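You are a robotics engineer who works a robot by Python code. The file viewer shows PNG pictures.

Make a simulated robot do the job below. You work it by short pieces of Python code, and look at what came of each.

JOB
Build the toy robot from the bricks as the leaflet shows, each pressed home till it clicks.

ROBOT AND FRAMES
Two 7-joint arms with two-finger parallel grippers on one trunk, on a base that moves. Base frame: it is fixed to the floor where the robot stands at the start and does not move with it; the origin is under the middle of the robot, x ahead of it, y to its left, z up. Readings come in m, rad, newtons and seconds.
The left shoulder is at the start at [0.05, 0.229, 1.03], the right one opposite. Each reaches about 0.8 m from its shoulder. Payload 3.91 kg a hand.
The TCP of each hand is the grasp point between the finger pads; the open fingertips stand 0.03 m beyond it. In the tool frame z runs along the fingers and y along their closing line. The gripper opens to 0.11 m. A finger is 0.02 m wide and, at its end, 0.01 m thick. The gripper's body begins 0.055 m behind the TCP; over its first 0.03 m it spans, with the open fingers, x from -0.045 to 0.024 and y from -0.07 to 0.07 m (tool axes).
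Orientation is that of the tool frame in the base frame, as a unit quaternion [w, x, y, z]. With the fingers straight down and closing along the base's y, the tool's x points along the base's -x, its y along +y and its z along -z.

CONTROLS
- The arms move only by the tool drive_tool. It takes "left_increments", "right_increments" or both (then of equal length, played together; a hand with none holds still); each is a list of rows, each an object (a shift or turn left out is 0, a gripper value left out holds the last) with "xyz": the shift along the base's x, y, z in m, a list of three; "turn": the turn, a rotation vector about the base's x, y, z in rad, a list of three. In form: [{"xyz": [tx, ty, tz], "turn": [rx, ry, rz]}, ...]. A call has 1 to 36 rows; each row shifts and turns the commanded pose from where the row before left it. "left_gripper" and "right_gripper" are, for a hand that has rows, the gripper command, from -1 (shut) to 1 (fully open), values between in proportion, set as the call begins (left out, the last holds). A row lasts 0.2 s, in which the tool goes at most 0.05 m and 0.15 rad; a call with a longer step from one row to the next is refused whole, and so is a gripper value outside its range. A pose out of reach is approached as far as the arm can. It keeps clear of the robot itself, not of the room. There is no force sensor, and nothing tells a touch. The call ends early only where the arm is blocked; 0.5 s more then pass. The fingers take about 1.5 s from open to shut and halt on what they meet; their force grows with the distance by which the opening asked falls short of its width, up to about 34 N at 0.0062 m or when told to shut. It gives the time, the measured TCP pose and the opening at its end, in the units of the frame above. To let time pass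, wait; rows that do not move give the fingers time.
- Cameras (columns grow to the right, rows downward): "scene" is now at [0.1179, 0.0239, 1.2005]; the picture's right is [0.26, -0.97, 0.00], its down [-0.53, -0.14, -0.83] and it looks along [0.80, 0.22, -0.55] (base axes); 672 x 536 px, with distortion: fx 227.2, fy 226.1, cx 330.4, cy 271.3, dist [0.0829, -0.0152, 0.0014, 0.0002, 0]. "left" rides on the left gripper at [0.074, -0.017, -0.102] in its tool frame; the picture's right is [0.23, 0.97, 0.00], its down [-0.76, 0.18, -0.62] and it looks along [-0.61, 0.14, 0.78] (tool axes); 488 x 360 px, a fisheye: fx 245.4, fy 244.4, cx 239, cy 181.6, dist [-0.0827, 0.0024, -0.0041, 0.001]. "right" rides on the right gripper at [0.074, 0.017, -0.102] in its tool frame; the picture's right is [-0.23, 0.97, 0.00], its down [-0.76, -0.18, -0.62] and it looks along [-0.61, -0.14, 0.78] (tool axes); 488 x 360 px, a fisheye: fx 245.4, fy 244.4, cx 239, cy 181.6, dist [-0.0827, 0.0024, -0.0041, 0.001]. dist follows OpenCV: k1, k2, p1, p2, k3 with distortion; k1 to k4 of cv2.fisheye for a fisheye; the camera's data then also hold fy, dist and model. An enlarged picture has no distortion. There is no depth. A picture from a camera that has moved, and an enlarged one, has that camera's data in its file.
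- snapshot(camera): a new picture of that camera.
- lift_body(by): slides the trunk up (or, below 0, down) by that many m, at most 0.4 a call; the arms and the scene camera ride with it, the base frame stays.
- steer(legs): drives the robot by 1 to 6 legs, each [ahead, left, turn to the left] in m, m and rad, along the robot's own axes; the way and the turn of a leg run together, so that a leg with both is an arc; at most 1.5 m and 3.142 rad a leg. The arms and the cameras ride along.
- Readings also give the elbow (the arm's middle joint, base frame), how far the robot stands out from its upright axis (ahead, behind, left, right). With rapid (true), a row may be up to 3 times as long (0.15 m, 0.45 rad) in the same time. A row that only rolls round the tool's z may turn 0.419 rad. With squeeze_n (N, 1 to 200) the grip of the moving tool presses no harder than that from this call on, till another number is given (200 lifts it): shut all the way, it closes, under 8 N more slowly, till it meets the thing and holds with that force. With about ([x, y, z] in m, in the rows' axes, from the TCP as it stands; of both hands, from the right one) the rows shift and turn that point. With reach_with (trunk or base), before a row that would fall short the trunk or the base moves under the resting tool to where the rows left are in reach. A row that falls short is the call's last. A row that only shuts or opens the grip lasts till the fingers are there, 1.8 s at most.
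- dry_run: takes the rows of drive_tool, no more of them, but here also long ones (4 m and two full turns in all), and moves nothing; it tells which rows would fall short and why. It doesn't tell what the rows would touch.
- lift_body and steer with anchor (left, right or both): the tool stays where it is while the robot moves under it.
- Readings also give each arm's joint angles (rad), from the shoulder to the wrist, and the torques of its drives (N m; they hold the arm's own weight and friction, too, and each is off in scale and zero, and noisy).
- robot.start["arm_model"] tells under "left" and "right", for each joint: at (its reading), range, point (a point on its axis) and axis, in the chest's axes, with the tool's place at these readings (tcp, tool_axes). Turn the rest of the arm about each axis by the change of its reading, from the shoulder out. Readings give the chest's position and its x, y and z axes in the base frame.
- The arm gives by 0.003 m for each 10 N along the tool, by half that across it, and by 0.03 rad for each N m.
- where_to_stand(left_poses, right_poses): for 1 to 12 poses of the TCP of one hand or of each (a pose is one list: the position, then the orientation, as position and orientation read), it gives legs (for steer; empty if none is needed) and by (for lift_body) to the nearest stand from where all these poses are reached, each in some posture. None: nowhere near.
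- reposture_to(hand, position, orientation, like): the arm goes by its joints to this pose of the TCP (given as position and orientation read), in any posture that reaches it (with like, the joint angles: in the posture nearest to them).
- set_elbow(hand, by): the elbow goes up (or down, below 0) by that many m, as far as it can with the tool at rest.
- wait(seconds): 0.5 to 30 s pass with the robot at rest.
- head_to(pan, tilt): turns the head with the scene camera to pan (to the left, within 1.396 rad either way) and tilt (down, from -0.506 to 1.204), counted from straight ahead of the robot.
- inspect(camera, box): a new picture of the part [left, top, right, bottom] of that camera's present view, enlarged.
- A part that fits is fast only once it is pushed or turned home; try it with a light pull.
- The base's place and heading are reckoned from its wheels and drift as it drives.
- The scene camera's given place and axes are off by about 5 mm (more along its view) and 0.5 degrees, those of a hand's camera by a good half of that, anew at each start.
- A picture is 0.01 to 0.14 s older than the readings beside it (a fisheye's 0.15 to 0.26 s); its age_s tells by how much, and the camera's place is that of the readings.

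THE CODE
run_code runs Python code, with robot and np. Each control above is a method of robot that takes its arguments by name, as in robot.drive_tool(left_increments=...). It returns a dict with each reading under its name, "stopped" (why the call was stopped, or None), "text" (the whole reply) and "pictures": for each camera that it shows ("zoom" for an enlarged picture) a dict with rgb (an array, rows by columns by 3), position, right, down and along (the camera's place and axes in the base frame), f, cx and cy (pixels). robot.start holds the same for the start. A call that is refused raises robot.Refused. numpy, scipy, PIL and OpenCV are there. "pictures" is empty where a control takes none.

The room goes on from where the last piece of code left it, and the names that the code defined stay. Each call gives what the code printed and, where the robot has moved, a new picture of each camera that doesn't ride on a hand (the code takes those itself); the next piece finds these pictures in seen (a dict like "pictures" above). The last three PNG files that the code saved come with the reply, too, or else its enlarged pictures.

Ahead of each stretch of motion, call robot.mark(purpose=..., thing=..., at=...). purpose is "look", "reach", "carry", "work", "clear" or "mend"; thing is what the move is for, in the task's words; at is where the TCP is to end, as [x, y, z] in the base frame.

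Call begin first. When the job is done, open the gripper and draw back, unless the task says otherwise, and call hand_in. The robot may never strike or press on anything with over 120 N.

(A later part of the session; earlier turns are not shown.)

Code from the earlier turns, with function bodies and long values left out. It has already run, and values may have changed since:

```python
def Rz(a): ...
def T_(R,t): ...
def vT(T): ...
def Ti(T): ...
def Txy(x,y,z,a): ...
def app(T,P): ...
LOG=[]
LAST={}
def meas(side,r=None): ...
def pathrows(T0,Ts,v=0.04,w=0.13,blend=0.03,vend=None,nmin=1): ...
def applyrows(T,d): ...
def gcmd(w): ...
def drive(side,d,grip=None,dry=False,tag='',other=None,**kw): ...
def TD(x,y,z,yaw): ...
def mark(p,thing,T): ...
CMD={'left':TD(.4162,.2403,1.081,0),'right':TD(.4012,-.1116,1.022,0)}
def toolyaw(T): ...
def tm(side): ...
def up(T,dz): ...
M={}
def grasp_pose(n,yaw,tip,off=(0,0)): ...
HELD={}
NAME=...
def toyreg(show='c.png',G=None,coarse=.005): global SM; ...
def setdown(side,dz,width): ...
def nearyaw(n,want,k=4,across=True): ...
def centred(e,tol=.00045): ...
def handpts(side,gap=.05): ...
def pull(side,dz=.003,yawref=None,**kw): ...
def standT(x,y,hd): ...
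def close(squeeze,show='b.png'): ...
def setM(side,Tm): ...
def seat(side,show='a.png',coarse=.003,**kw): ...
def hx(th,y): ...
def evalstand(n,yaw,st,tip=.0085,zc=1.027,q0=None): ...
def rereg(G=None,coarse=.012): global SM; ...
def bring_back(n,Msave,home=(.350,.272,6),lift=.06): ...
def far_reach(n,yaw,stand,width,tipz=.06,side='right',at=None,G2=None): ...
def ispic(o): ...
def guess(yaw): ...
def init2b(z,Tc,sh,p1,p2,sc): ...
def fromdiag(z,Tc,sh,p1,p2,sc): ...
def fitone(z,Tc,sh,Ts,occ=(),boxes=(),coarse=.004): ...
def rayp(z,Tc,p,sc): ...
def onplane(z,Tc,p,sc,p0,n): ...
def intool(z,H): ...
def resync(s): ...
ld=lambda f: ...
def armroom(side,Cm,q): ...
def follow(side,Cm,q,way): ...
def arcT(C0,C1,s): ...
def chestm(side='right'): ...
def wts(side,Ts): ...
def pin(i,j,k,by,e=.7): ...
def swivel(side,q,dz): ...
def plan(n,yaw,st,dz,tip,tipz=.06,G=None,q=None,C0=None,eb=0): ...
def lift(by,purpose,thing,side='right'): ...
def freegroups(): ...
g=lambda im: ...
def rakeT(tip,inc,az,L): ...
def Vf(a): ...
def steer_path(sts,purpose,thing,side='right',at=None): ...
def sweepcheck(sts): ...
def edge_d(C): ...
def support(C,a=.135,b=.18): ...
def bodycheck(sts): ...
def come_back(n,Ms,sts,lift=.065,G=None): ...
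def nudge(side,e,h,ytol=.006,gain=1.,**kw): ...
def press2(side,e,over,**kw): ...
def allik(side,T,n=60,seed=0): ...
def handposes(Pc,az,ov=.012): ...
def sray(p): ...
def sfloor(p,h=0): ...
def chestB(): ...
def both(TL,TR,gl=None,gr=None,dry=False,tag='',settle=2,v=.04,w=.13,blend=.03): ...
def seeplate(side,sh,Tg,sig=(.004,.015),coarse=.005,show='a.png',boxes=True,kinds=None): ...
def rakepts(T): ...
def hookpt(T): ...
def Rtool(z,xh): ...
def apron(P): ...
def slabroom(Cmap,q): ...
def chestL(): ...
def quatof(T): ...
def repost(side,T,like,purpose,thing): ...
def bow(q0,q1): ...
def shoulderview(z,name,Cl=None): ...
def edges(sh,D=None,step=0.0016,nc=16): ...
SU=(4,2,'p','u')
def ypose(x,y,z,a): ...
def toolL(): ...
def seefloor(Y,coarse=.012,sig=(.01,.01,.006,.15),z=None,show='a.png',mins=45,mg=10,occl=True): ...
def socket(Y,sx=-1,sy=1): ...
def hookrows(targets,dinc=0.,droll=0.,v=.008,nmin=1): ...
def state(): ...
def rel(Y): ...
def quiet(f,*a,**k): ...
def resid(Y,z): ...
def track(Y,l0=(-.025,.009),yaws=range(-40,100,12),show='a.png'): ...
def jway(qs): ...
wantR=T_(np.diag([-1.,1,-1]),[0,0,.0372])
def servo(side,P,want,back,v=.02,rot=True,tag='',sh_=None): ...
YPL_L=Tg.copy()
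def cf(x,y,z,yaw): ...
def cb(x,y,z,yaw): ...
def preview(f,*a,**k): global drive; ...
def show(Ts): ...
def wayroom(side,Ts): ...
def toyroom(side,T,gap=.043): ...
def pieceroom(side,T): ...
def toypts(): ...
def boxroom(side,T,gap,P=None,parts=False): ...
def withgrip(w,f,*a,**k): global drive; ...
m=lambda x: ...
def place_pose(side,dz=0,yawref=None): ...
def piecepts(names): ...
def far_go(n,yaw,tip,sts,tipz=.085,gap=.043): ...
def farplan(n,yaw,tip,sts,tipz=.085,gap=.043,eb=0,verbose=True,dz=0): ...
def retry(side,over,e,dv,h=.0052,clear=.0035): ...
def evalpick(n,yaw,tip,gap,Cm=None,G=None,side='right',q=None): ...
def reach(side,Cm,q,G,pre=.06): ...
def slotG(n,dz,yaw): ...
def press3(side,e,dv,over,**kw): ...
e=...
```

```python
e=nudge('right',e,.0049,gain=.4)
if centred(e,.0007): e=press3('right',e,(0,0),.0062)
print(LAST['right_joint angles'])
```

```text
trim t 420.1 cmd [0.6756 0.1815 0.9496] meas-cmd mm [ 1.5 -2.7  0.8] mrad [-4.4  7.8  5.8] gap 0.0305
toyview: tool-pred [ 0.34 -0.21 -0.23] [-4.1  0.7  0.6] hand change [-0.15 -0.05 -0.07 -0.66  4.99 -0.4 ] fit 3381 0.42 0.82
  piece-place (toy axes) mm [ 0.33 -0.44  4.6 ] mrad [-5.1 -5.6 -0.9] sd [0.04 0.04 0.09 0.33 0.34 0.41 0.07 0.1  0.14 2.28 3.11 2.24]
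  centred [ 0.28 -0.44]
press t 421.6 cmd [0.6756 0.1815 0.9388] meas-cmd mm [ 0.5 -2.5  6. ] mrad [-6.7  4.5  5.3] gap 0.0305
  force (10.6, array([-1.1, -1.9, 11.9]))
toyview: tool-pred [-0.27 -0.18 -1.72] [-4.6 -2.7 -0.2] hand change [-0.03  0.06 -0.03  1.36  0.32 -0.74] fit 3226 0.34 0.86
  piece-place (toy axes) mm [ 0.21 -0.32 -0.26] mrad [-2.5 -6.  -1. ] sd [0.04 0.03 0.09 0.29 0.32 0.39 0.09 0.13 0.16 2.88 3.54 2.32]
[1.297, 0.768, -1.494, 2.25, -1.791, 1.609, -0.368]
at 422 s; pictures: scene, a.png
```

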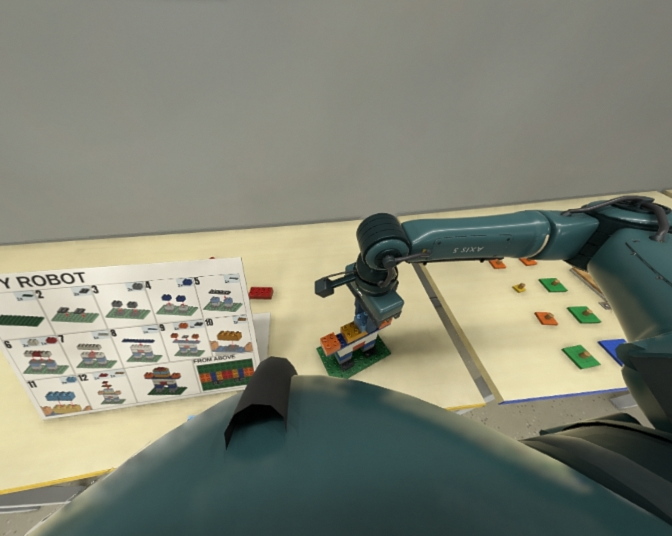

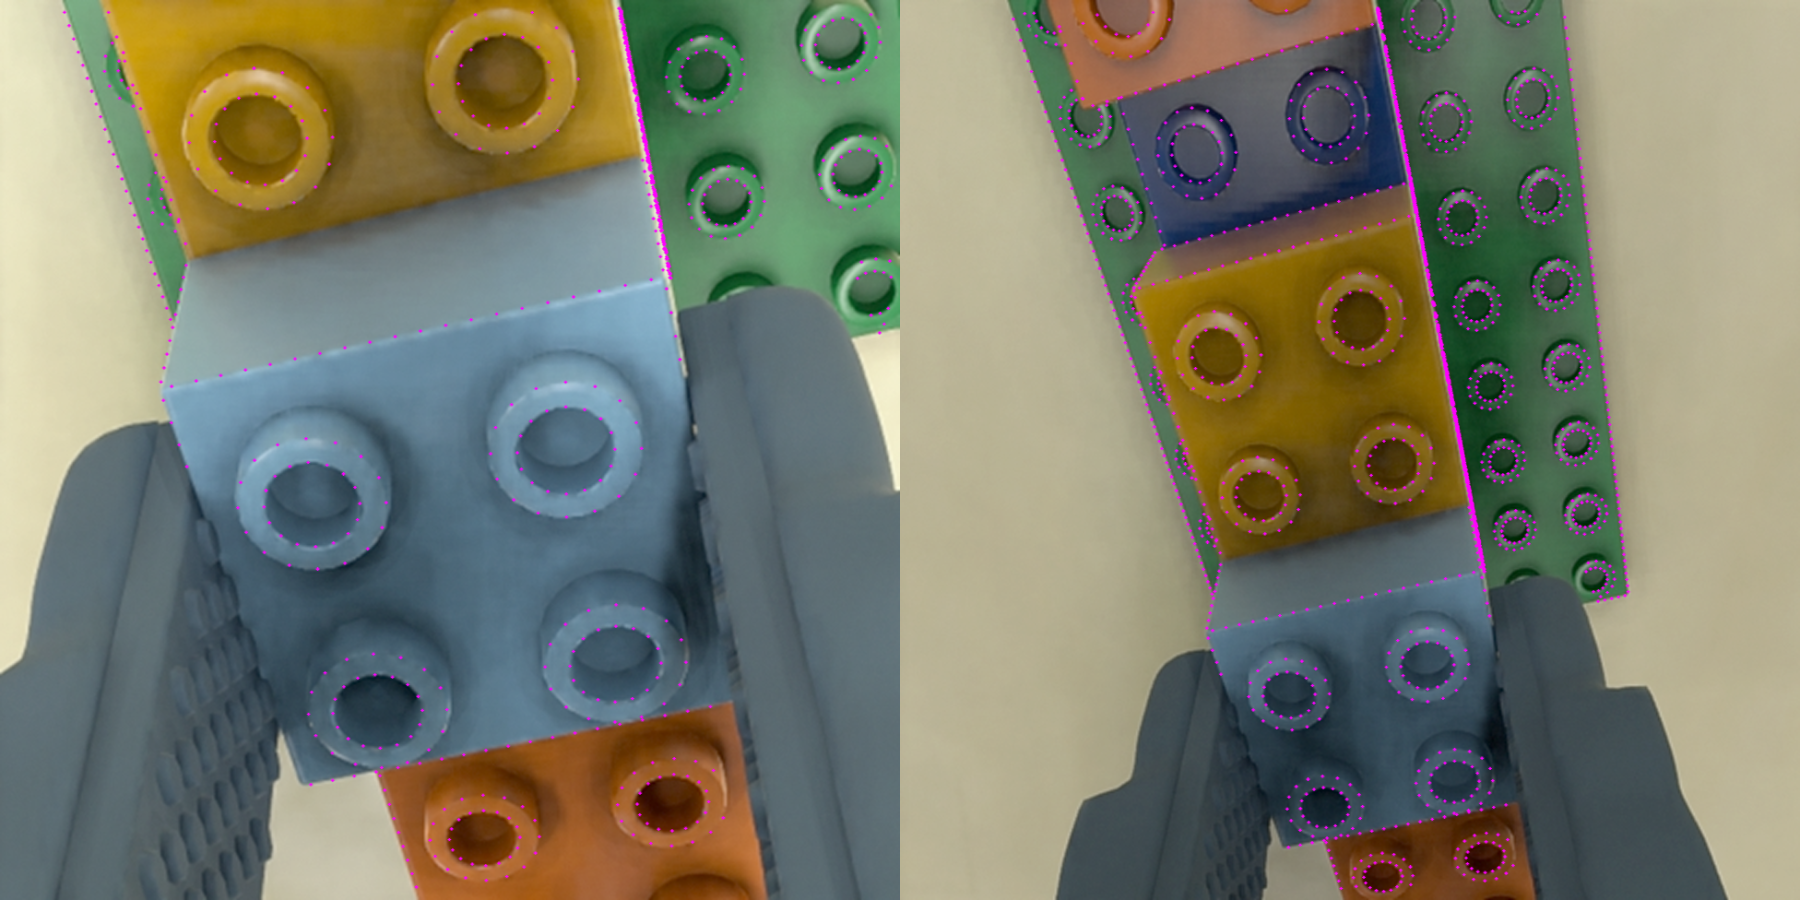

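```python
z0=LAST['right_position'][2];e=pull('right',dz=.003);rose=LAST['right_position'][2]-z0
if e[2]<.0007 and rose>.0012: setdown('right',min(.003,max(.002,rose)),.043)
YPL_L=seeplate('left',SU,YPL_L,boxes=False,show='b.png');print(YPL_L,LAST['left_finger_gap'])
def hand2(Pc,az,el,roll,back=0.):
    """chest frame. u: right tool's z (towards the left hand)"""
    u=np.array([np.cos(az)*np.cos(el),np.sin(az)*np.cos(el),np.sin(el)])
    Rr=Rtool(u,[0,0,1.])@Rz(roll);TR=T_(Rr,np.array(Pc)-u*.0372);Pl=TR@wantR
    c=[Pl@Txy(0,0,0,a)@Ti(YPL_L) for a in(0,np.pi)];TL=min(c,key=lambda T:T[0,0])
    return TL,TR@Txy(0,0,-back,0)
Cm=chestm();qL=np.array(LAST['left_joint angles']);qR=np.array(LAST['right_joint angles']);out=[]
for x_ in (.35,.39):
  for y_ in (-.08,-.02):
    for az in (70,90,110):
      for el in (0,-20,-35):
        TL,TR=hand2([x_,y_,-.06],np.radians(az),np.radians(el),0)
        ql,e1=follow('left',Cm,qL,[Cm@TL]);qr,e2=follow('right',Cm,qR,[up(tm('right'),.05),Cm@TR])
        dl=np.abs(np.diff(np.array([qL]+ql),axis=0)).max();dr=np.abs(np.diff(np.array([qR]+qr),axis=0)).max()
        rl=min(min(armroom('left',Cm,q_)[0].values()) for q_ in ql);rr=min(min(armroom('right',Cm,q_)[0].values()) for q_ in qr)
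        out.append((max(e1,e2)>.002,max(dl,dr),x_,y_,az,el,round(float(rl),3),round(float(rr),3),np.round(ql[-1],2).tolist(),np.round(qr[-1],2).tolist()))
for o in sorted(out)[:12]: print(o)
```

```text
pull t 422.5 cmd [0.6756 0.1815 0.948 ] meas-cmd mm [ 0.3 -0.7  1.7] mrad [-7.2  7.2  5.3] gap 0.0305
  force (-1.7, array([-0.1, -0.1, -1.6])) hand rose mm 4.9
toyview: tool-pred [-0.36 -0.11 -1.7 ] [-5.4 -3.2 -1. ] hand change [ 0.01  0.01  0.02  0.25  0.12 -0.1 ] fit 3234 0.33 0.86
  piece-place (toy axes) mm [ 0.19 -0.33 -0.19] mrad [-2.4 -6.6 -1.1] sd [0.04 0.03 0.08 0.28 0.32 0.39 0.09 0.13 0.16 2.9  3.55 2.35]
set down t 423.0 cmd [0.6756 0.1815 0.945 ] meas-cmd mm [ 2.1 -1.8 -0.6] mrad [-7.2  7.2  5.3] gap 0.0305
open t 423.6 cmd [0.6756 0.1815 0.945 ] meas-cmd mm [ 2.1 -1.7 -0.4] mrad [-7.2  7.2  5.3] gap 0.0434
seeplate change [ 0.   -0.26  0.43 -1.27 -1.48 -2.08] sd [0.04 0.11 0.2  5.27 6.7  3.68] 364 0.26 0.92
[[-0.0028  0.9999 -0.0122 -0.0004]
 [-1.     -0.0028  0.0032 -0.0001]
 [ 0.0032  0.0122  0.9999  0.0236]
 [ 0.      0.      0.      1.    ]] 0.063
(np.False_, np.float64(0.11696622387103517), 0.35, -0.02, 90, -35, 0.015, 0.136, [0.24, 0.41, -0.59, 2.01, 2.59, -0.77, -0.1], [1.27, 0.9, -0.96, 2.21, -1.21, 1.06, -0.32])
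(np.False_, np.float64(0.139463910196152), 0.39, -0.02, 110, -20, 0.025, 0.134, [0.3, 0.54, -0.62, 2.21, 1.97, -0.31, 0.42], [1.13, 0.74, -0.92, 1.79, -0.82, 1.25, -0.99])
(np.False_, np.float64(0.14019087306872735), 0.39, -0.02, 110, -35, 0.016, 0.135, [0.2, 0.4, -0.62, 2.07, 2.67, -0.45, -0.4], [1.3, 0.69, -0.98, 1.8, -0.98, 1.36, -0.81])
(np.False_, np.float64(0.15244905958316668), 0.35, -0.02, 110, -20, 0.059, 0.136, [0.3, 0.67, -0.74, 2.34, 2.08, -0.15, 0.3], [1.1, 0.82, -0.92, 1.96, -0.81, 1.16, -0.94])
(np.False_, np.float64(0.15696629133997686), 0.39, -0.08, 110, -35, 0.029, 0.136, [0.13, 0.08, -0.57, 1.99, 2.13, -0.53, -0.09], [1.29, 0.86, -0.97, 1.8, -0.87, 1.43, -0.93])
(np.False_, np.float64(0.17125784809717381), 0.35, -0.08, 110, -35, 0.058, 0.136, [0.06, 0.15, -0.64, 2.11, 2.17, -0.45, -0.15], [1.27, 0.94, -0.95, 1.97, -0.85, 1.36, -0.87])
(np.False_, np.float64(0.1730220543290708), 0.39, -0.02, 90, -35, -0.019, 0.136, [0.27, 0.24, -0.45, 1.87, 2.4, -0.91, 0.07], [1.27, 0.84, -0.97, 2.06, -1.2, 1.11, -0.42])
(np.False_, np.float64(0.1831918387392179), 0.35, -0.02, 110, -35, 0.047, 0.136, [0.13, 0.47, -0.67, 2.19, 2.77, -0.39, -0.55], [1.27, 0.76, -0.96, 1.96, -0.97, 1.3, -0.73])
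(np.False_, np.float64(0.20889098036530607), 0.35, -0.08, 90, -35, 0.011, 0.136, [0.2, 0.12, -0.56, 1.94, 2.23, -0.81, 0.07], [1.24, 1.12, -0.93, 2.21, -1.01, 1.08, -0.54])
(np.True_, np.float64(0.15491663818807067), 0.39, -0.08, 70, 0, 0.053, 0.136, [-1.13, 2.48, 1.28, 2.07, 2.84, -0.41, 0.45], [0.58, 1.28, -0.73, 2.33, -0.5, 0.3, -1.32])
(np.True_, np.float64(0.15562729036250667), 0.35, -0.08, 110, -20, 0.072, 0.136, [0.33, 0.43, -0.83, 2.27, 1.22, -0.2, 1.01], [1.1, 1.0, -0.92, 1.94, -0.66, 1.25, -1.08])
(np.True_, np.float64(0.17067089772031502), 0.35, -0.08, 110, 0, 0.088, 0.136, [-1.13, 2.55, 0.9, 2.41, 2.3, 0.68, 0.92], [0.86, 0.99, -0.87, 1.9, -0.4, 1.18, -1.37])
at 424 s; pictures: scene, a.png, b.png
```

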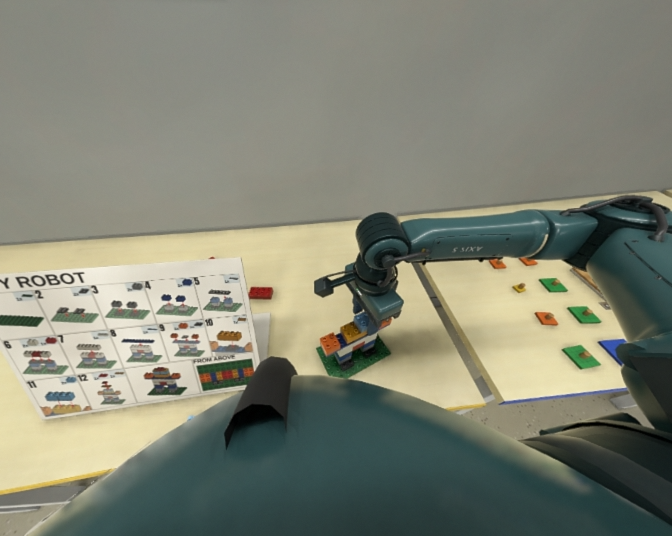

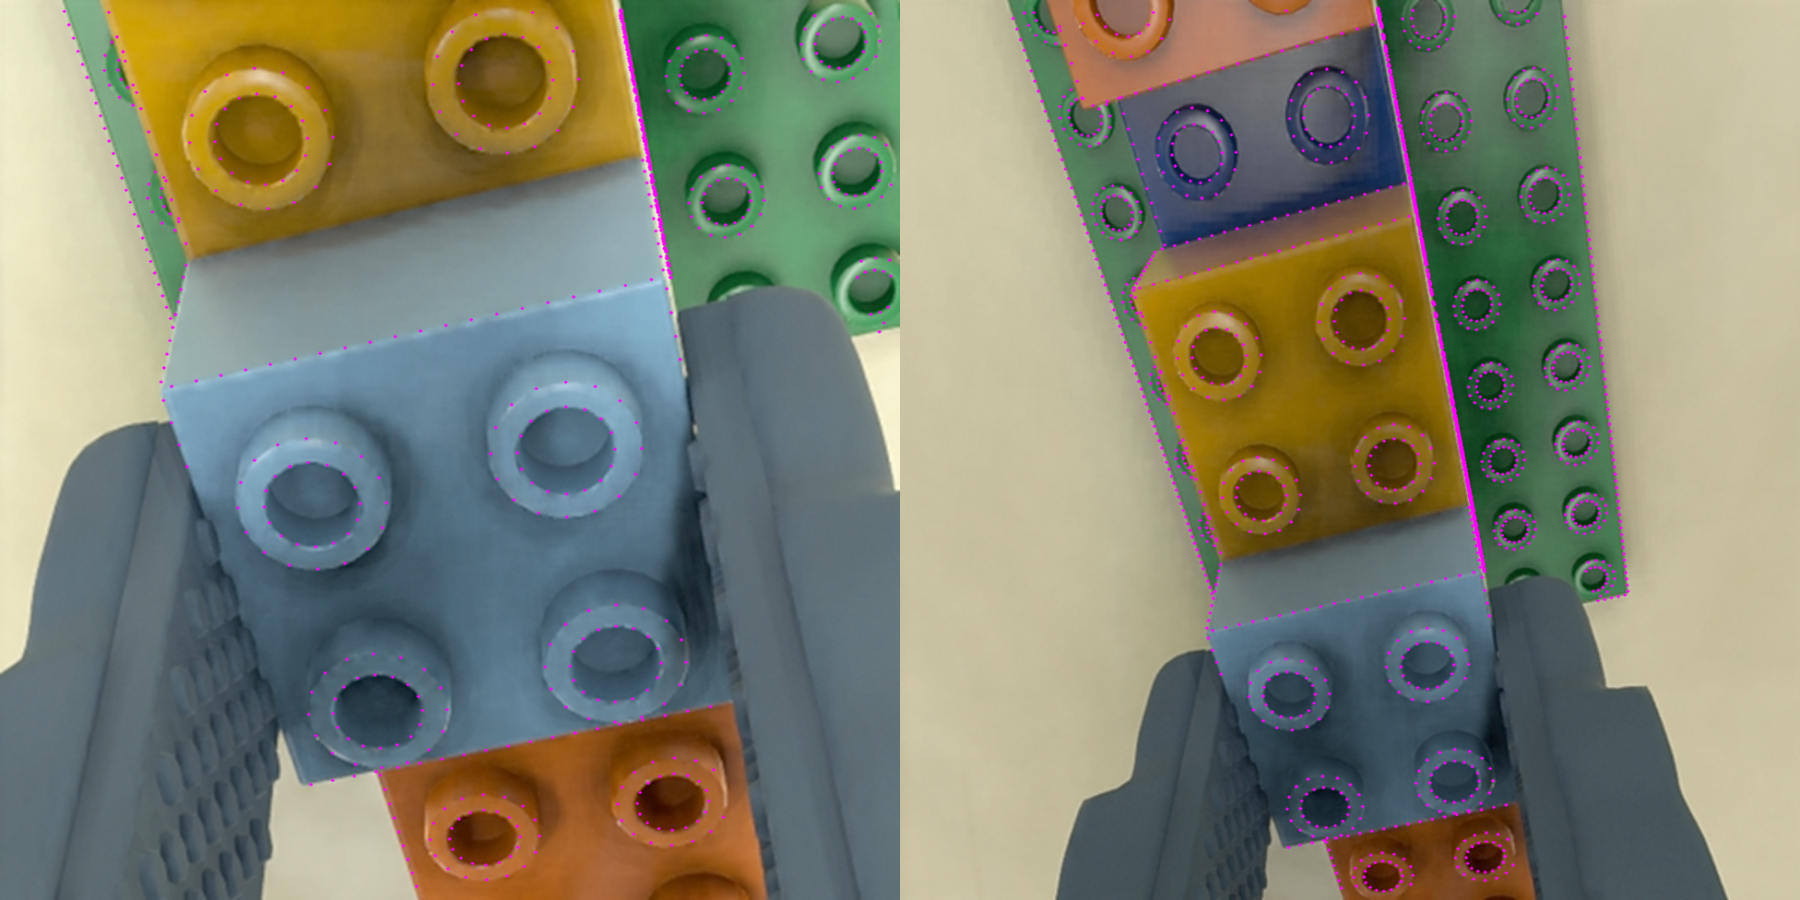

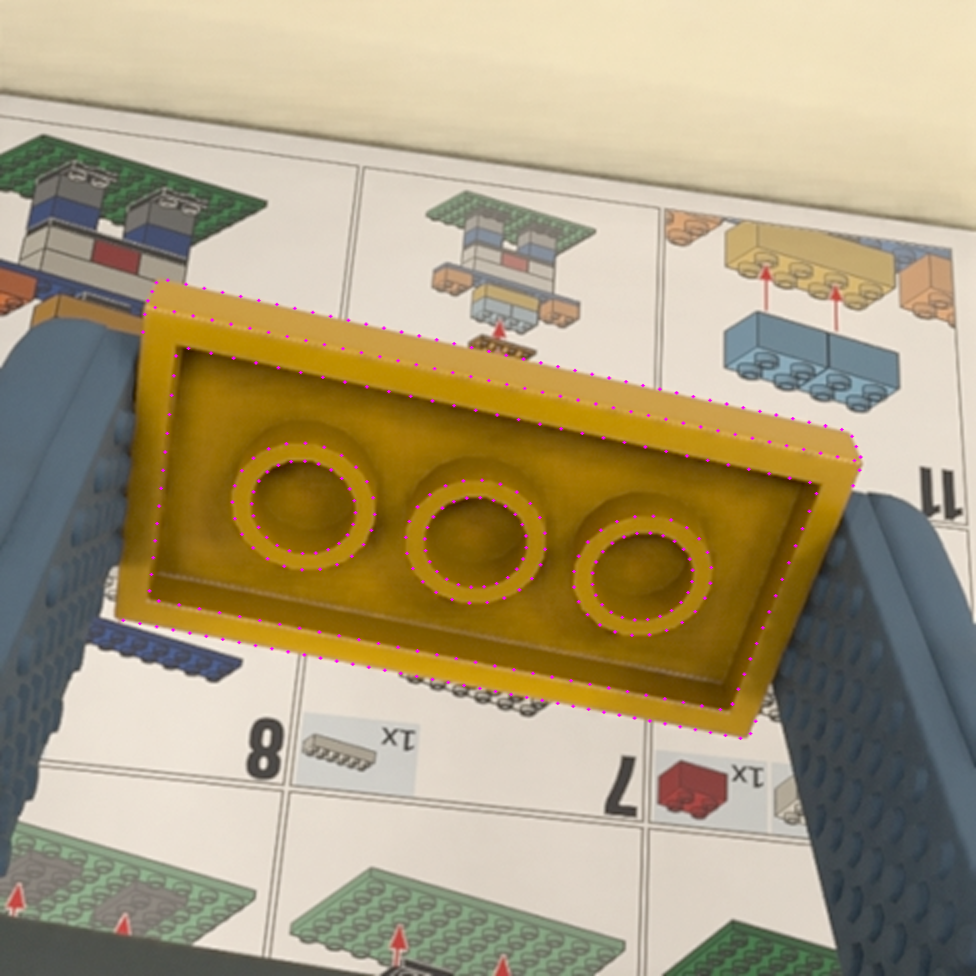

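```python
ST=(.325,.272,16);C2=standT(*ST);C2[2,3]=Cm[2,3]
GL=grasp_pose('lbF',nearyaw('lbF',np.radians(-7)),.0085);preL=Ti(C2)@up(GL,.10);print(preL[:3,3],np.degrees(toolyaw(preL)))
out=[]
for x_ in (.34,.37):
  for y_ in (-.06,-.01):
   for z_ in (0.,.05):
    for az in (90,105):
      for el in (-25,-40):
        TL,TR=hand2([x_,y_,z_],np.radians(az),np.radians(el),0)
        ql,e1=follow('left',Cm,qL,[Cm@TL]);qr,e2=follow('right',Cm,qR,[up(tm('right'),.05),Cm@TR])
        qb,e3=follow('left',Cm,ql[-1],[Cm@TL@Txy(0,0,-.04,0),Cm@preL])
        dl=np.abs(np.diff(np.array([qL]+ql),axis=0)).max();dr=np.abs(np.diff(np.array([qR]+qr),axis=0)).max()
        rl=min(min(armroom('left',Cm,q_)[0].values()) for q_ in ql);rb=min(min(armroom('left',C2,q_)[0].values()) for q_ in qb)
        out.append((bool(max(e1,e2)>.002),-round(float(rl),3),round(float(max(dl,dr)),2),x_,y_,z_,az,el,'back',round(float(e3),3),round(float(rb),3),np.round(ql[-1],2).tolist(),np.round(qr[-1],2).tolist(),np.round(qb[-1],2).tolist()))
for o in sorted(out)[:16]: print(o)
```

```text
[ 0.2942  0.1821 -0.2753] -22.98678064309336
(False, -0.112, 0.11, 0.34, -0.01, 0.05, 105, -25, 'back', 0.0, 0.091, [0.74, 0.81, -0.86, 2.43, 2.09, 0.03, 0.69], [1.38, 0.74, -0.82, 1.96, -0.85, 1.22, -0.54], [0.82, 0.92, -1.12, 2.38, 1.14, -1.75, 0.92])
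(False, -0.101, 0.18, 0.34, -0.06, 0.05, 105, -40, 'back', 0.0, 0.091, [0.38, 0.27, -0.72, 2.26, 2.15, -0.19, 0.19], [1.55, 0.79, -0.86, 1.9, -0.84, 1.48, -0.5], [0.9, 0.94, -1.21, 2.38, 1.17, -1.7, 0.94])
(False, -0.096, 0.9, 0.34, -0.01, 0.05, 105, -40, 'back', 0.0, 0.091, [0.33, 0.42, -0.6, 2.33, 2.45, -0.24, 0.03], [1.56, 0.64, -0.88, 1.88, -0.94, 1.43, -0.4], [0.88, 0.94, -1.18, 2.38, 1.16, -1.72, 0.94])
(False, -0.093, 0.15, 0.37, -0.01, 0.05, 105, -25, 'back', 0.0, 0.091, [0.63, 0.67, -0.69, 2.32, 1.89, -0.16, 0.86], [1.39, 0.69, -0.84, 1.84, -0.86, 1.27, -0.6], [0.79, 0.91, -1.09, 2.38, 1.13, -1.77, 0.91])
(False, -0.09, 0.13, 0.34, -0.06, 0.0, 105, -25, 'back', 0.174, 0.003, [0.54, 0.56, -0.88, 2.33, 1.4, -0.08, 1.08], [1.26, 0.95, -0.85, 2.02, -0.75, 1.22, -0.76], [1.99, 0.87, -2.55, 1.9, -0.95, 0.84, 2.98])
(False, -0.083, 0.14, 0.34, -0.01, 0.0, 105, -25, 'back', 0.0, 0.091, [0.44, 0.71, -0.73, 2.38, 2.4, -0.15, 0.18], [1.27, 0.79, -0.87, 2.03, -0.89, 1.16, -0.63], [0.93, 0.95, -1.24, 2.38, 1.17, -1.69, 0.95])
(False, -0.078, 0.16, 0.34, -0.06, 0.0, 105, -40, 'back', 0.0, 0.085, [0.23, 0.26, -0.69, 2.19, 2.42, -0.35, -0.19], [1.44, 0.85, -0.9, 1.99, -0.9, 1.4, -0.57], [1.02, 0.96, -1.34, 2.38, 1.19, -1.63, 0.97])
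(False, -0.077, 0.17, 0.37, -0.06, 0.05, 105, -40, 'back', 0.0, 0.084, [0.38, 0.19, -0.62, 2.17, 2.07, -0.32, 0.27], [1.56, 0.74, -0.88, 1.78, -0.87, 1.52, -0.56], [0.83, 0.93, -1.14, 2.38, 1.15, -1.74, 0.92])
(False, -0.076, 0.15, 0.37, -0.01, 0.05, 105, -40, 'back', 0.0, 0.091, [0.42, 0.44, -0.61, 2.23, 2.66, -0.27, -0.14], [1.56, 0.6, -0.9, 1.77, -0.96, 1.47, -0.48], [1.02, 0.96, -1.34, 2.38, 1.19, -1.64, 0.97])
(False, -0.071, 0.13, 0.34, -0.01, 0.05, 90, -40, 'back', 0.0, 0.091, [0.41, 0.4, -0.56, 2.19, 2.57, -0.52, 0.13], [1.59, 0.72, -0.87, 2.04, -1.09, 1.31, -0.1], [0.88, 0.94, -1.18, 2.38, 1.16, -1.72, 0.94])
(False, -0.071, 1.03, 0.34, -0.01, 0.0, 105, -40, 'back', 0.0, 0.091, [0.17, 0.38, -0.57, 2.26, 2.53, -0.42, -0.18], [1.45, 0.69, -0.92, 1.98, -1.0, 1.36, -0.46], [0.88, 0.94, -1.19, 2.38, 1.16, -1.72, 0.94])
(False, -0.062, 0.18, 0.34, -0.01, 0.0, 90, -25, 'back', 0.0, 0.091, [0.38, 0.5, -0.5, 2.21, 2.26, -0.64, 0.44], [1.28, 0.91, -0.86, 2.23, -1.11, 0.96, -0.31], [0.77, 0.91, -1.07, 2.38, 1.13, -1.78, 0.91])
(False, -0.057, 0.13, 0.37, -0.01, 0.0, 105, -25, 'back', 0.0, 0.087, [0.43, 0.61, -0.63, 2.28, 2.19, -0.27, 0.38], [1.28, 0.74, -0.88, 1.91, -0.89, 1.21, -0.68], [0.85, 0.93, -1.15, 2.38, 1.15, -1.73, 0.93])
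(False, -0.053, 0.16, 0.37, -0.06, 0.0, 105, -40, 'back', 0.0, 0.059, [0.25, 0.18, -0.61, 2.1, 2.31, -0.44, -0.06], [1.45, 0.8, -0.92, 1.88, -0.92, 1.44, -0.63], [0.91, 0.94, -1.22, 2.38, 1.17, -1.7, 0.94])
(False, -0.047, 0.14, 0.37, -0.01, 0.0, 105, -40, 'back', 0.0, 0.07, [0.3, 0.44, -0.63, 2.16, 2.8, -0.41, -0.38], [1.46, 0.66, -0.93, 1.86, -1.01, 1.4, -0.53], [1.07, 0.97, -1.39, 2.38, 1.2, -1.61, 0.98])
(False, -0.046, 0.12, 0.34, -0.01, 0.0, 90, -40, 'back', 0.0, 0.074, [0.32, 0.44, -0.61, 2.13, 2.73, -0.63, -0.12], [1.47, 0.77, -0.91, 2.14, -1.17, 1.24, -0.14], [0.94, 0.95, -1.25, 2.38, 1.17, -1.68, 0.95])
at 424 s; pictures: none, as the robot has not moved
```

```python
Tm0=tm('right');resync('right');setM('right',Tm0);resync('left')
CB=chestB();TLh,TRh=hand2([.345,-.01,.055],np.radians(92),np.radians(-35),0,back=.028)
wl=[CB@TLh];wr=[up(CMD['right'],.05),CB@TRh]
dl=pathrows(CMD['left'],wl,.04,.13,.03);dr=pathrows(CMD['right'],wr,.04,.13,.03);n=max(len(dl),len(dr))
dl=pathrows(CMD['left'],wl,.04,.13,.03,nmin=n);dr=pathrows(CMD['right'],wr,.04,.13,.03,nmin=n)
A=CMD['left'].copy();B_=CMD['right'].copy();P=toypts();o=[];TsL=[]
for a_,b_ in zip(dl,dr):
    A=applyrows(A,a_[None]);B_=applyrows(B_,b_[None]);TsL.append(Ti(M['right'])@A)
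    o.append((boxroom('right',Ti(M['right'])@B_,.0434,P),boxroom('right',B_,.0434,app(A,handpts('left',.063)))))
print(o);M['left']=M['right'].copy();wayroom('left',TsL)
r=both(wl,wr,dry=True);print(r['text'])
```

```text
[(0.005, 0.312), (0.017, 0.298), (0.037, 0.286), (0.056, 0.267), (0.076, 0.246), (0.095, 0.228), (0.114, 0.211), (0.134, 0.196), (0.155, 0.183), (0.175, 0.173), (0.196, 0.164), (0.217, 0.158), (0.239, 0.134), (0.26, 0.105), (0.282, 0.08), (0.304, 0.061), (0.326, 0.047), (0.337, 0.047)]
  ik err 0.0 {'upper': 0.131, 'fore': 0.085, 'wrist': 0.09, 'hand': 0.09} end q [ 0.46  0.45 -0.54  2.22  2.42 -0.48  0.32] toy room 0.235
dry 20 every row is in reach
  end errors [ 0.  0.  0.  0. -0. -0.] [ 0.  0.  0. -0.  0. -0.]
every row is in reach
at 424 s; pictures: scene
```

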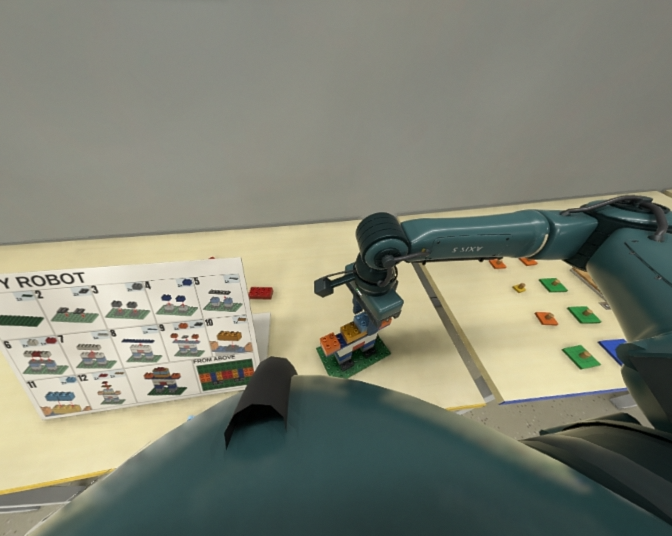

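```python
mark('mend','yellow 2x4 plate (turn it studs-up between the hands)',wr[-1])
r=both(wl,wr,tag='hands meet')
print(LAST['left_joint angles'],LAST['right_joint angles'],LAST['left_elbow'],LAST['right_elbow'])
Pg=Ti(meas('right'))@meas('left')@YPL_L;Pg=min([Pg,Pg@Txy(0,0,0,np.pi)],key=lambda T:T[0,0]);print(Pg)
Pp=seeplate('right',(4,2,'p'),Pg,sig=(.006,.03),coarse=.01,boxes=False);print(Pp,np.round(vT(Ti(Txy(0,0,.028,0)@wantR)@Pp)*1e3,1))
```

```text
hands meet t 427.9 cmd [0.6765 0.3246 1.2342] meas-cmd mm [-0.4 -1.1  0.5] mrad [ 5.5  3.  -1.7] gap 0.063
  right meas-cmd [-1.6 -0.5  0.7] gap 0.0434
[0.457, 0.435, -0.534, 2.227, 2.368, -0.482, 0.365] [1.573, 0.796, -0.829, 1.997, -0.969, 1.302, -0.229] [0.4816, 0.6411, 0.9424] [0.6671, -0.131, 1.204]
[[-1.     -0.0049 -0.0068 -0.0007]
 [-0.0049  1.     -0.0033  0.0013]
 [ 0.0068 -0.0033 -1.      0.0646]
 [ 0.      0.      0.      1.    ]]
seeplate change [ 1.24 -0.08 -2.87  8.2  -2.19  3.02] sd [0.13 0.04 0.23 4.43 3.49 1.1 ] 469 0.18 0.93
[[-1.     -0.002  -0.0046 -0.0019]
 [-0.0019  0.9999 -0.0115  0.0012]
 [ 0.0046 -0.0115 -0.9999  0.0675]
 [ 0.      0.      0.      1.    ]] [ 1.9  1.2 -2.3 11.5  4.6 -1.9]
at 428 s; pictures: scene, a.png
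```

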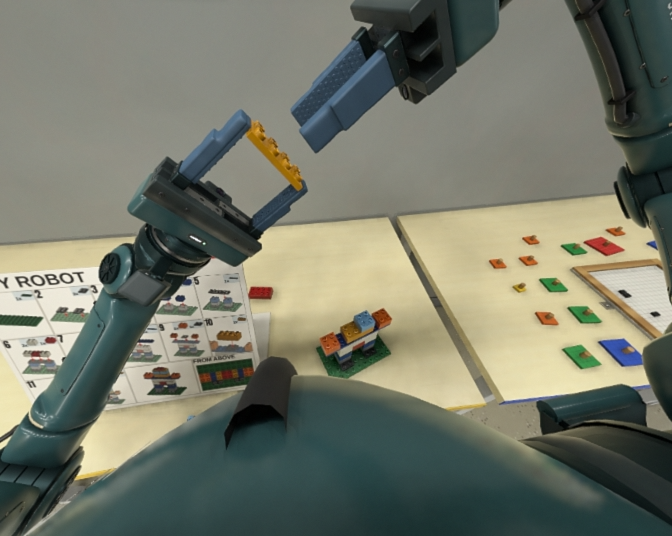

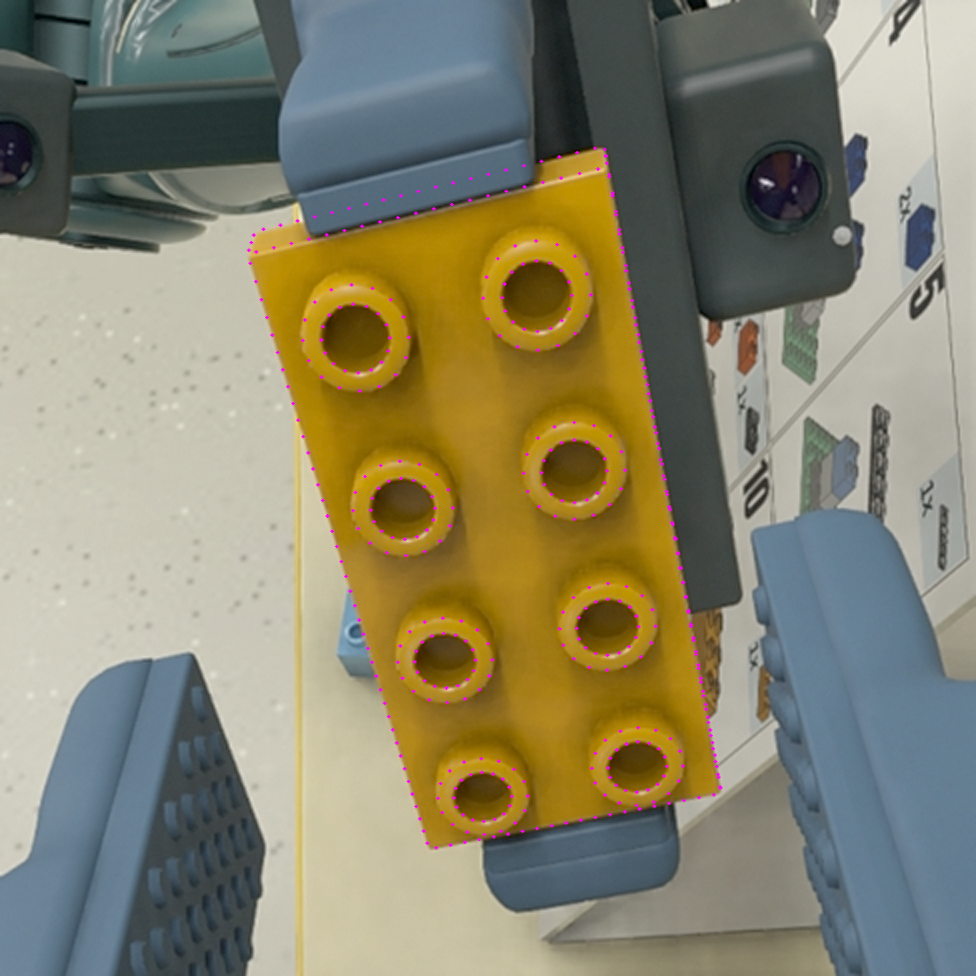

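```python
mark('mend','yellow 2x4 plate (turn it studs-up between the hands)',CMD['right']@Txy(0,0,.03,0))
Pg=withgrip(.0312,servo,'right',Pp,wantR,.0002,v=.012,rot=False,tag='in')
Pp=seeplate('right',(4,2,'p'),Pg,sig=(.003,.015),coarse=.004,boxes=False);print(np.round(Pp[:3,3]*1e3,2),np.round(vT(Ti(wantR)@Pp)*1e3,1),LAST['left_finger_gap'])
```

```text
in t 429.3 cmd [0.6858 0.2764 1.2664] meas-cmd mm [-1.8  0.3 -0.6] mrad [-0.9 -0.2  3.8] gap 0.0313
seeplate change [-1.04 -0.97  0.27 -0.02  0.89  2.16] sd [0.14 0.06 0.21 4.55 3.18 1.32] 402 0.24 0.9
[ 1.04 -0.97 37.14] [-1.  -1.   0.1 11.5  5.4  0.2] 0.063
at 429 s; pictures: scene, a.png
```

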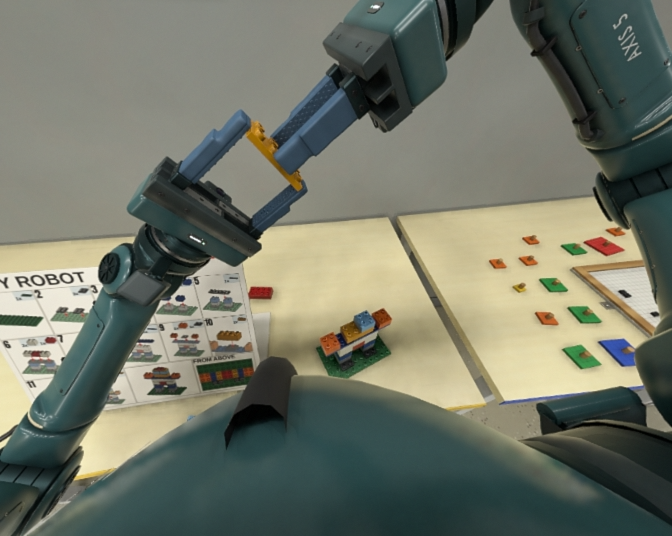

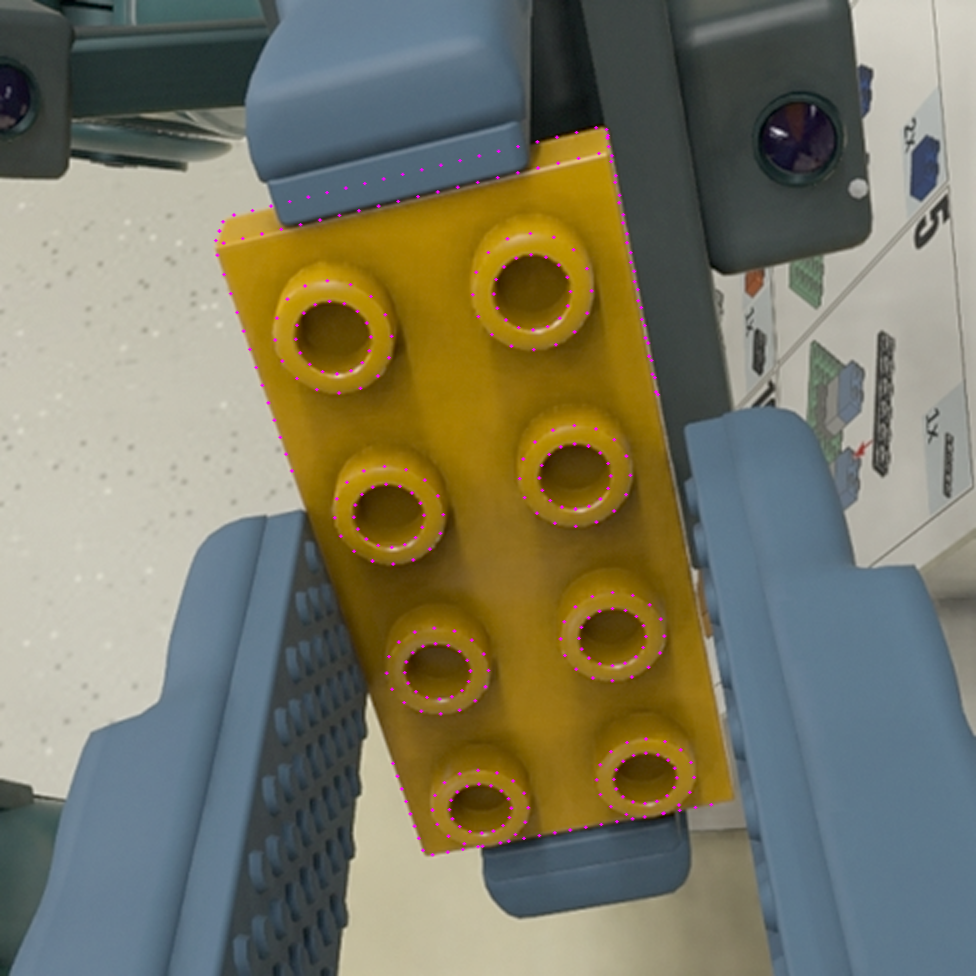

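```python
r=drive('right',np.zeros((1,6)),grip=-1,tag='close',squeeze_n=22);print(r['right_finger_gap'],r['left_finger_gap'])
Pp=seeplate('right',(4,2,'p'),Pp,sig=(.003,.015),coarse=.003,boxes=False);print(np.round(Pp[:3,3]*1e3,2),np.round(vT(Ti(wantR)@Pp)*1e3,1))
```

```text
close t 430.1 cmd [0.6858 0.2764 1.2664] meas-cmd mm [-2.2 -0.1 -0.5] mrad [-0.9 -0.2  3.8] gap 0.0249
0.0249 0.063
seeplate change [ 0.07  1.01 -0.27 -3.13 -0.37  0.04] sd [0.14 0.06 0.22 5.12 3.33 1.45] 349 0.23 0.94
[ 0.98  0.04 37.4 ] [-1.   0.  -0.2  8.4  5.1  0.3]
at 430 s; pictures: scene, a.png
```

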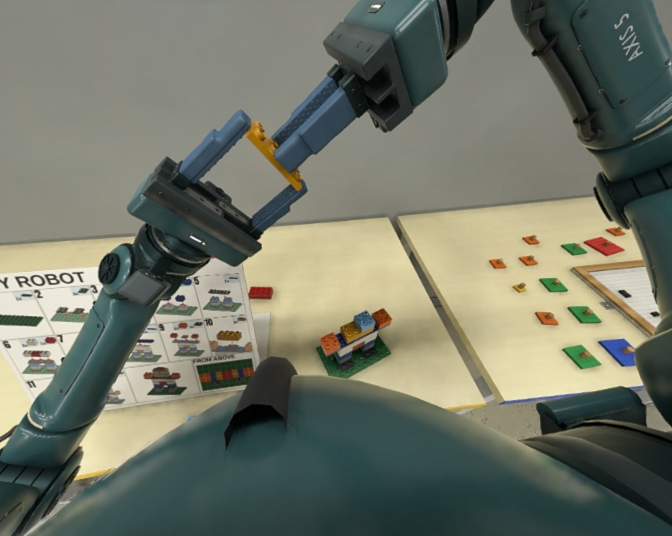

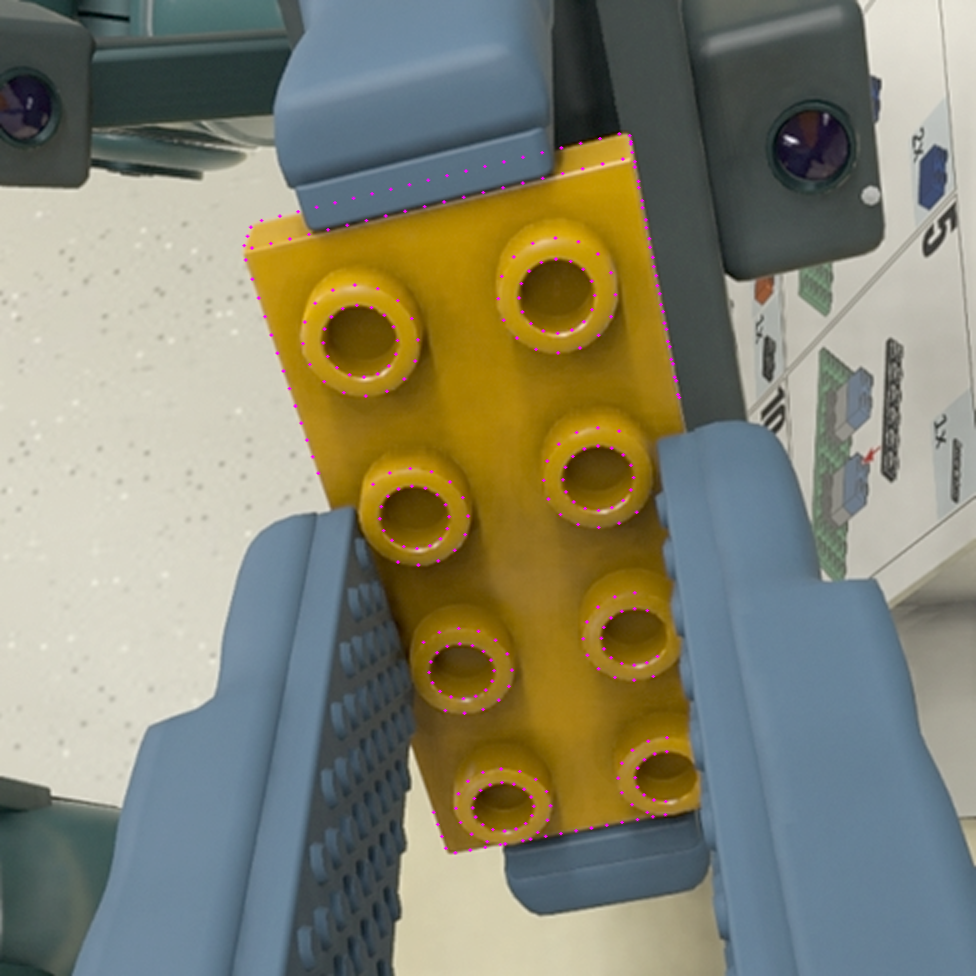

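```python
mark('clear','yellow 2x4 plate',CMD['left']@Txy(0,0,-.04,0))
r=drive('left',np.zeros((1,6)),grip=gcmd(.076),tag='open');print(r['right_finger_gap'],r['left_finger_gap'])
Pp=seeplate('right',(4,2,'p'),Pp,sig=(.003,.015),coarse=.003,boxes=False);print(np.round(Pp[:3,3]*1e3,2),np.round(vT(Ti(wantR)@Pp)*1e3,1))
HELD.pop('left',None);HELD['right']=dict(n='ypl',T=Pp.copy())
CB=chestB();preL=Ti(C2)@up(GL,.11)
wl=[CMD['left']@Txy(0,0,-.04,0),CB@preL];wr=[CMD['right']@Txy(0,0,-.03,0),CB@TD(.28,-.43,-.15,np.radians(-84))]
def twoway(wl,wr,gl,gr):
    dl=pathrows(CMD['left'],wl,.04,.13,.03);dr=pathrows(CMD['right'],wr,.04,.13,.03);n=max(len(dl),len(dr))
    dl=pathrows(CMD['left'],wl,.04,.13,.03,nmin=n);dr=pathrows(CMD['right'],wr,.04,.13,.03,nmin=n)
    A=CMD['left'].copy();B_=CMD['right'].copy();P=toypts();o=[];TsL=[];TsR=[]
    for a_,b_ in zip(dl,dr):
        A=applyrows(A,a_[None]);B_=applyrows(B_,b_[None]);TsL.append(Ti(M['left'])@A);TsR.append(Ti(M['right'])@B_)
        o.append((boxroom('left',TsL[-1],gl,P),boxroom('right',TsR[-1],gr,P),boxroom('right',B_,gr,app(A,handpts('left',gl)))))
    print(o);wayroom('left',TsL);wayroom('right',TsR)
    r=both(wl,wr,dry=True);return r,TsL,TsR
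r,TsL,TsR=twoway(wl,wr,.076,.025)
```

```text
open t 430.7 cmd [0.6765 0.3246 1.2342] meas-cmd mm [-0.5 -0.9  0.3] mrad [ 8.2  3.2 -1.6] gap 0.0762
0.0249 0.0762
seeplate change [ 0.02  0.    0.    0.38 -0.96  0.43] sd [0.13 0.06 0.2  5.03 3.21 1.42] 365 0.22 0.92
[ 0.96  0.04 37.39] [-1.   0.  -0.2  8.7  4.1  0.7]
[(0.22, 0.328, 0.051), (0.222, 0.323, 0.091), (0.223, 0.306, 0.116), (0.219, 0.29, 0.138), (0.21, 0.274, 0.161), (0.197, 0.26, 0.185), (0.187, 0.246, 0.209), (0.181, 0.234, 0.234), (0.178, 0.226, 0.26), (0.179, 0.221, 0.287), (0.181, 0.217, 0.315), (0.18, 0.214, 0.344), (0.169, 0.211, 0.358), (0.158, 0.21, 0.369), (0.152, 0.212, 0.381), (0.151, 0.217, 0.395), (0.156, 0.226, 0.404), (0.16, 0.238, 0.414), (0.156, 0.245, 0.42)]
  ik err 0.0 {'upper': 0.136, 'fore': 0.078, 'wrist': 0.083, 'hand': 0.045} end q [ 0.84  0.92 -1.11  2.39  1.17 -1.77  0.93] toy room 0.159
  ik err 0.0 {'upper': 0.461, 'fore': 0.408, 'wrist': 0.338, 'hand': 0.242} end q [ 1.13  1.83 -1.05  2.22 -1.43  1.57 -1.26] toy room 0.208
dry 21 every row is in reach
  end errors [0. 0. 0. 0. 0. 0.] [ 0.  0.  0.  0. -0.  0.]
at 431 s; pictures: scene, a.png
```

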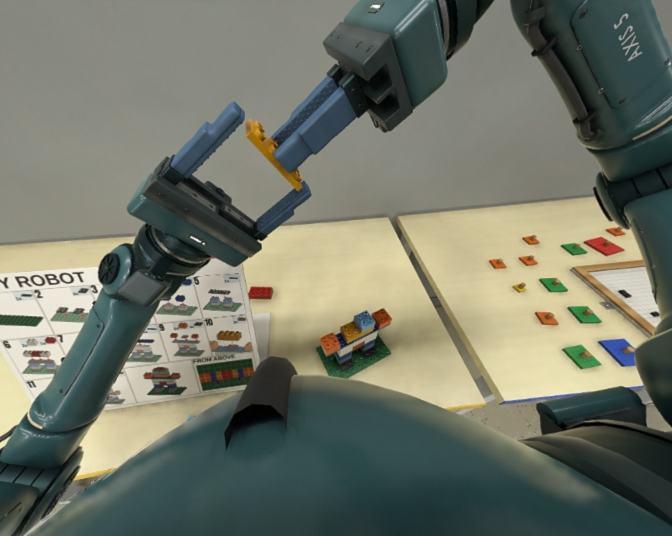

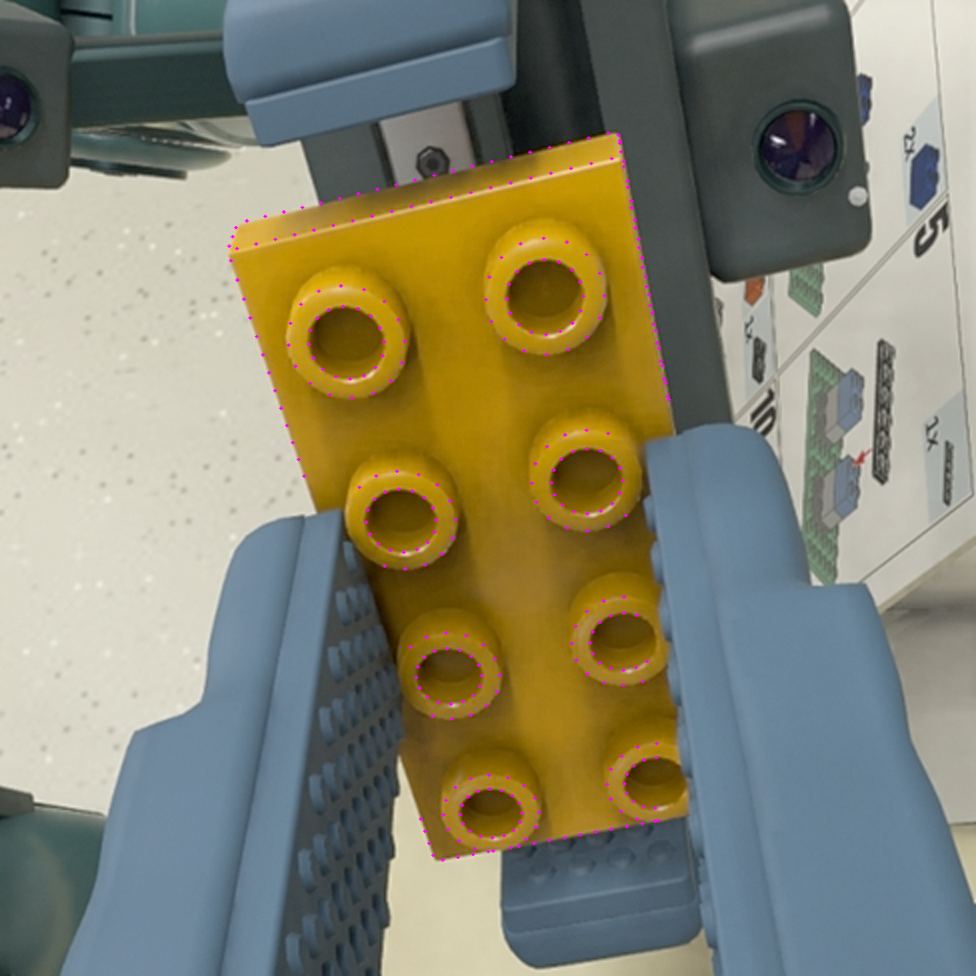

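```python
mark('reach',NAME['lbF'],M['left']@GL)
r=both(wl,wr,tag='part');print(LAST['left_joint angles'],LAST['left_elbow'],LAST['right_joint angles'])
toyreg();sweepcheck([ST]);bodycheck([ST])
```

```text
part t 435.0 cmd [0.6041 0.4888 0.9266] meas-cmd mm [-0.2 -2.8 -1.2] mrad [11.9 -1.6  1.2] gap 0.0762
  right meas-cmd [-2.6  0.6 -0.3] gap 0.0249
[0.853, 0.902, -1.122, 2.396, 1.171, -1.787, 0.953] [0.4917, 0.7552, 1.0636] [1.133, 1.836, -1.049, 2.222, -1.424, 1.587, -1.265]
scenereg [0.64 1.55 1.18] [-1.6  1.9 -1.5] 523 0.22 0.98
toy moved [-0.42  1.28 -4.63] 3834 0.62
{'left': {'upper': 0.18, 'fore': 0.124, 'wrist': 0.089, 'hand': 0.046}, 'right': {'upper': 0.443, 'fore': 0.468, 'wrist': 0.449, 'hand': 0.371}} hand-toy 0.263 tips 0.234 end [ 0.7098 -0.0651  1.0392]
body room [[0.044, 0.042, 0.04, 0.039, 0.037, 0.035, 0.034]]
at 435 s; pictures: scene, c.png
```

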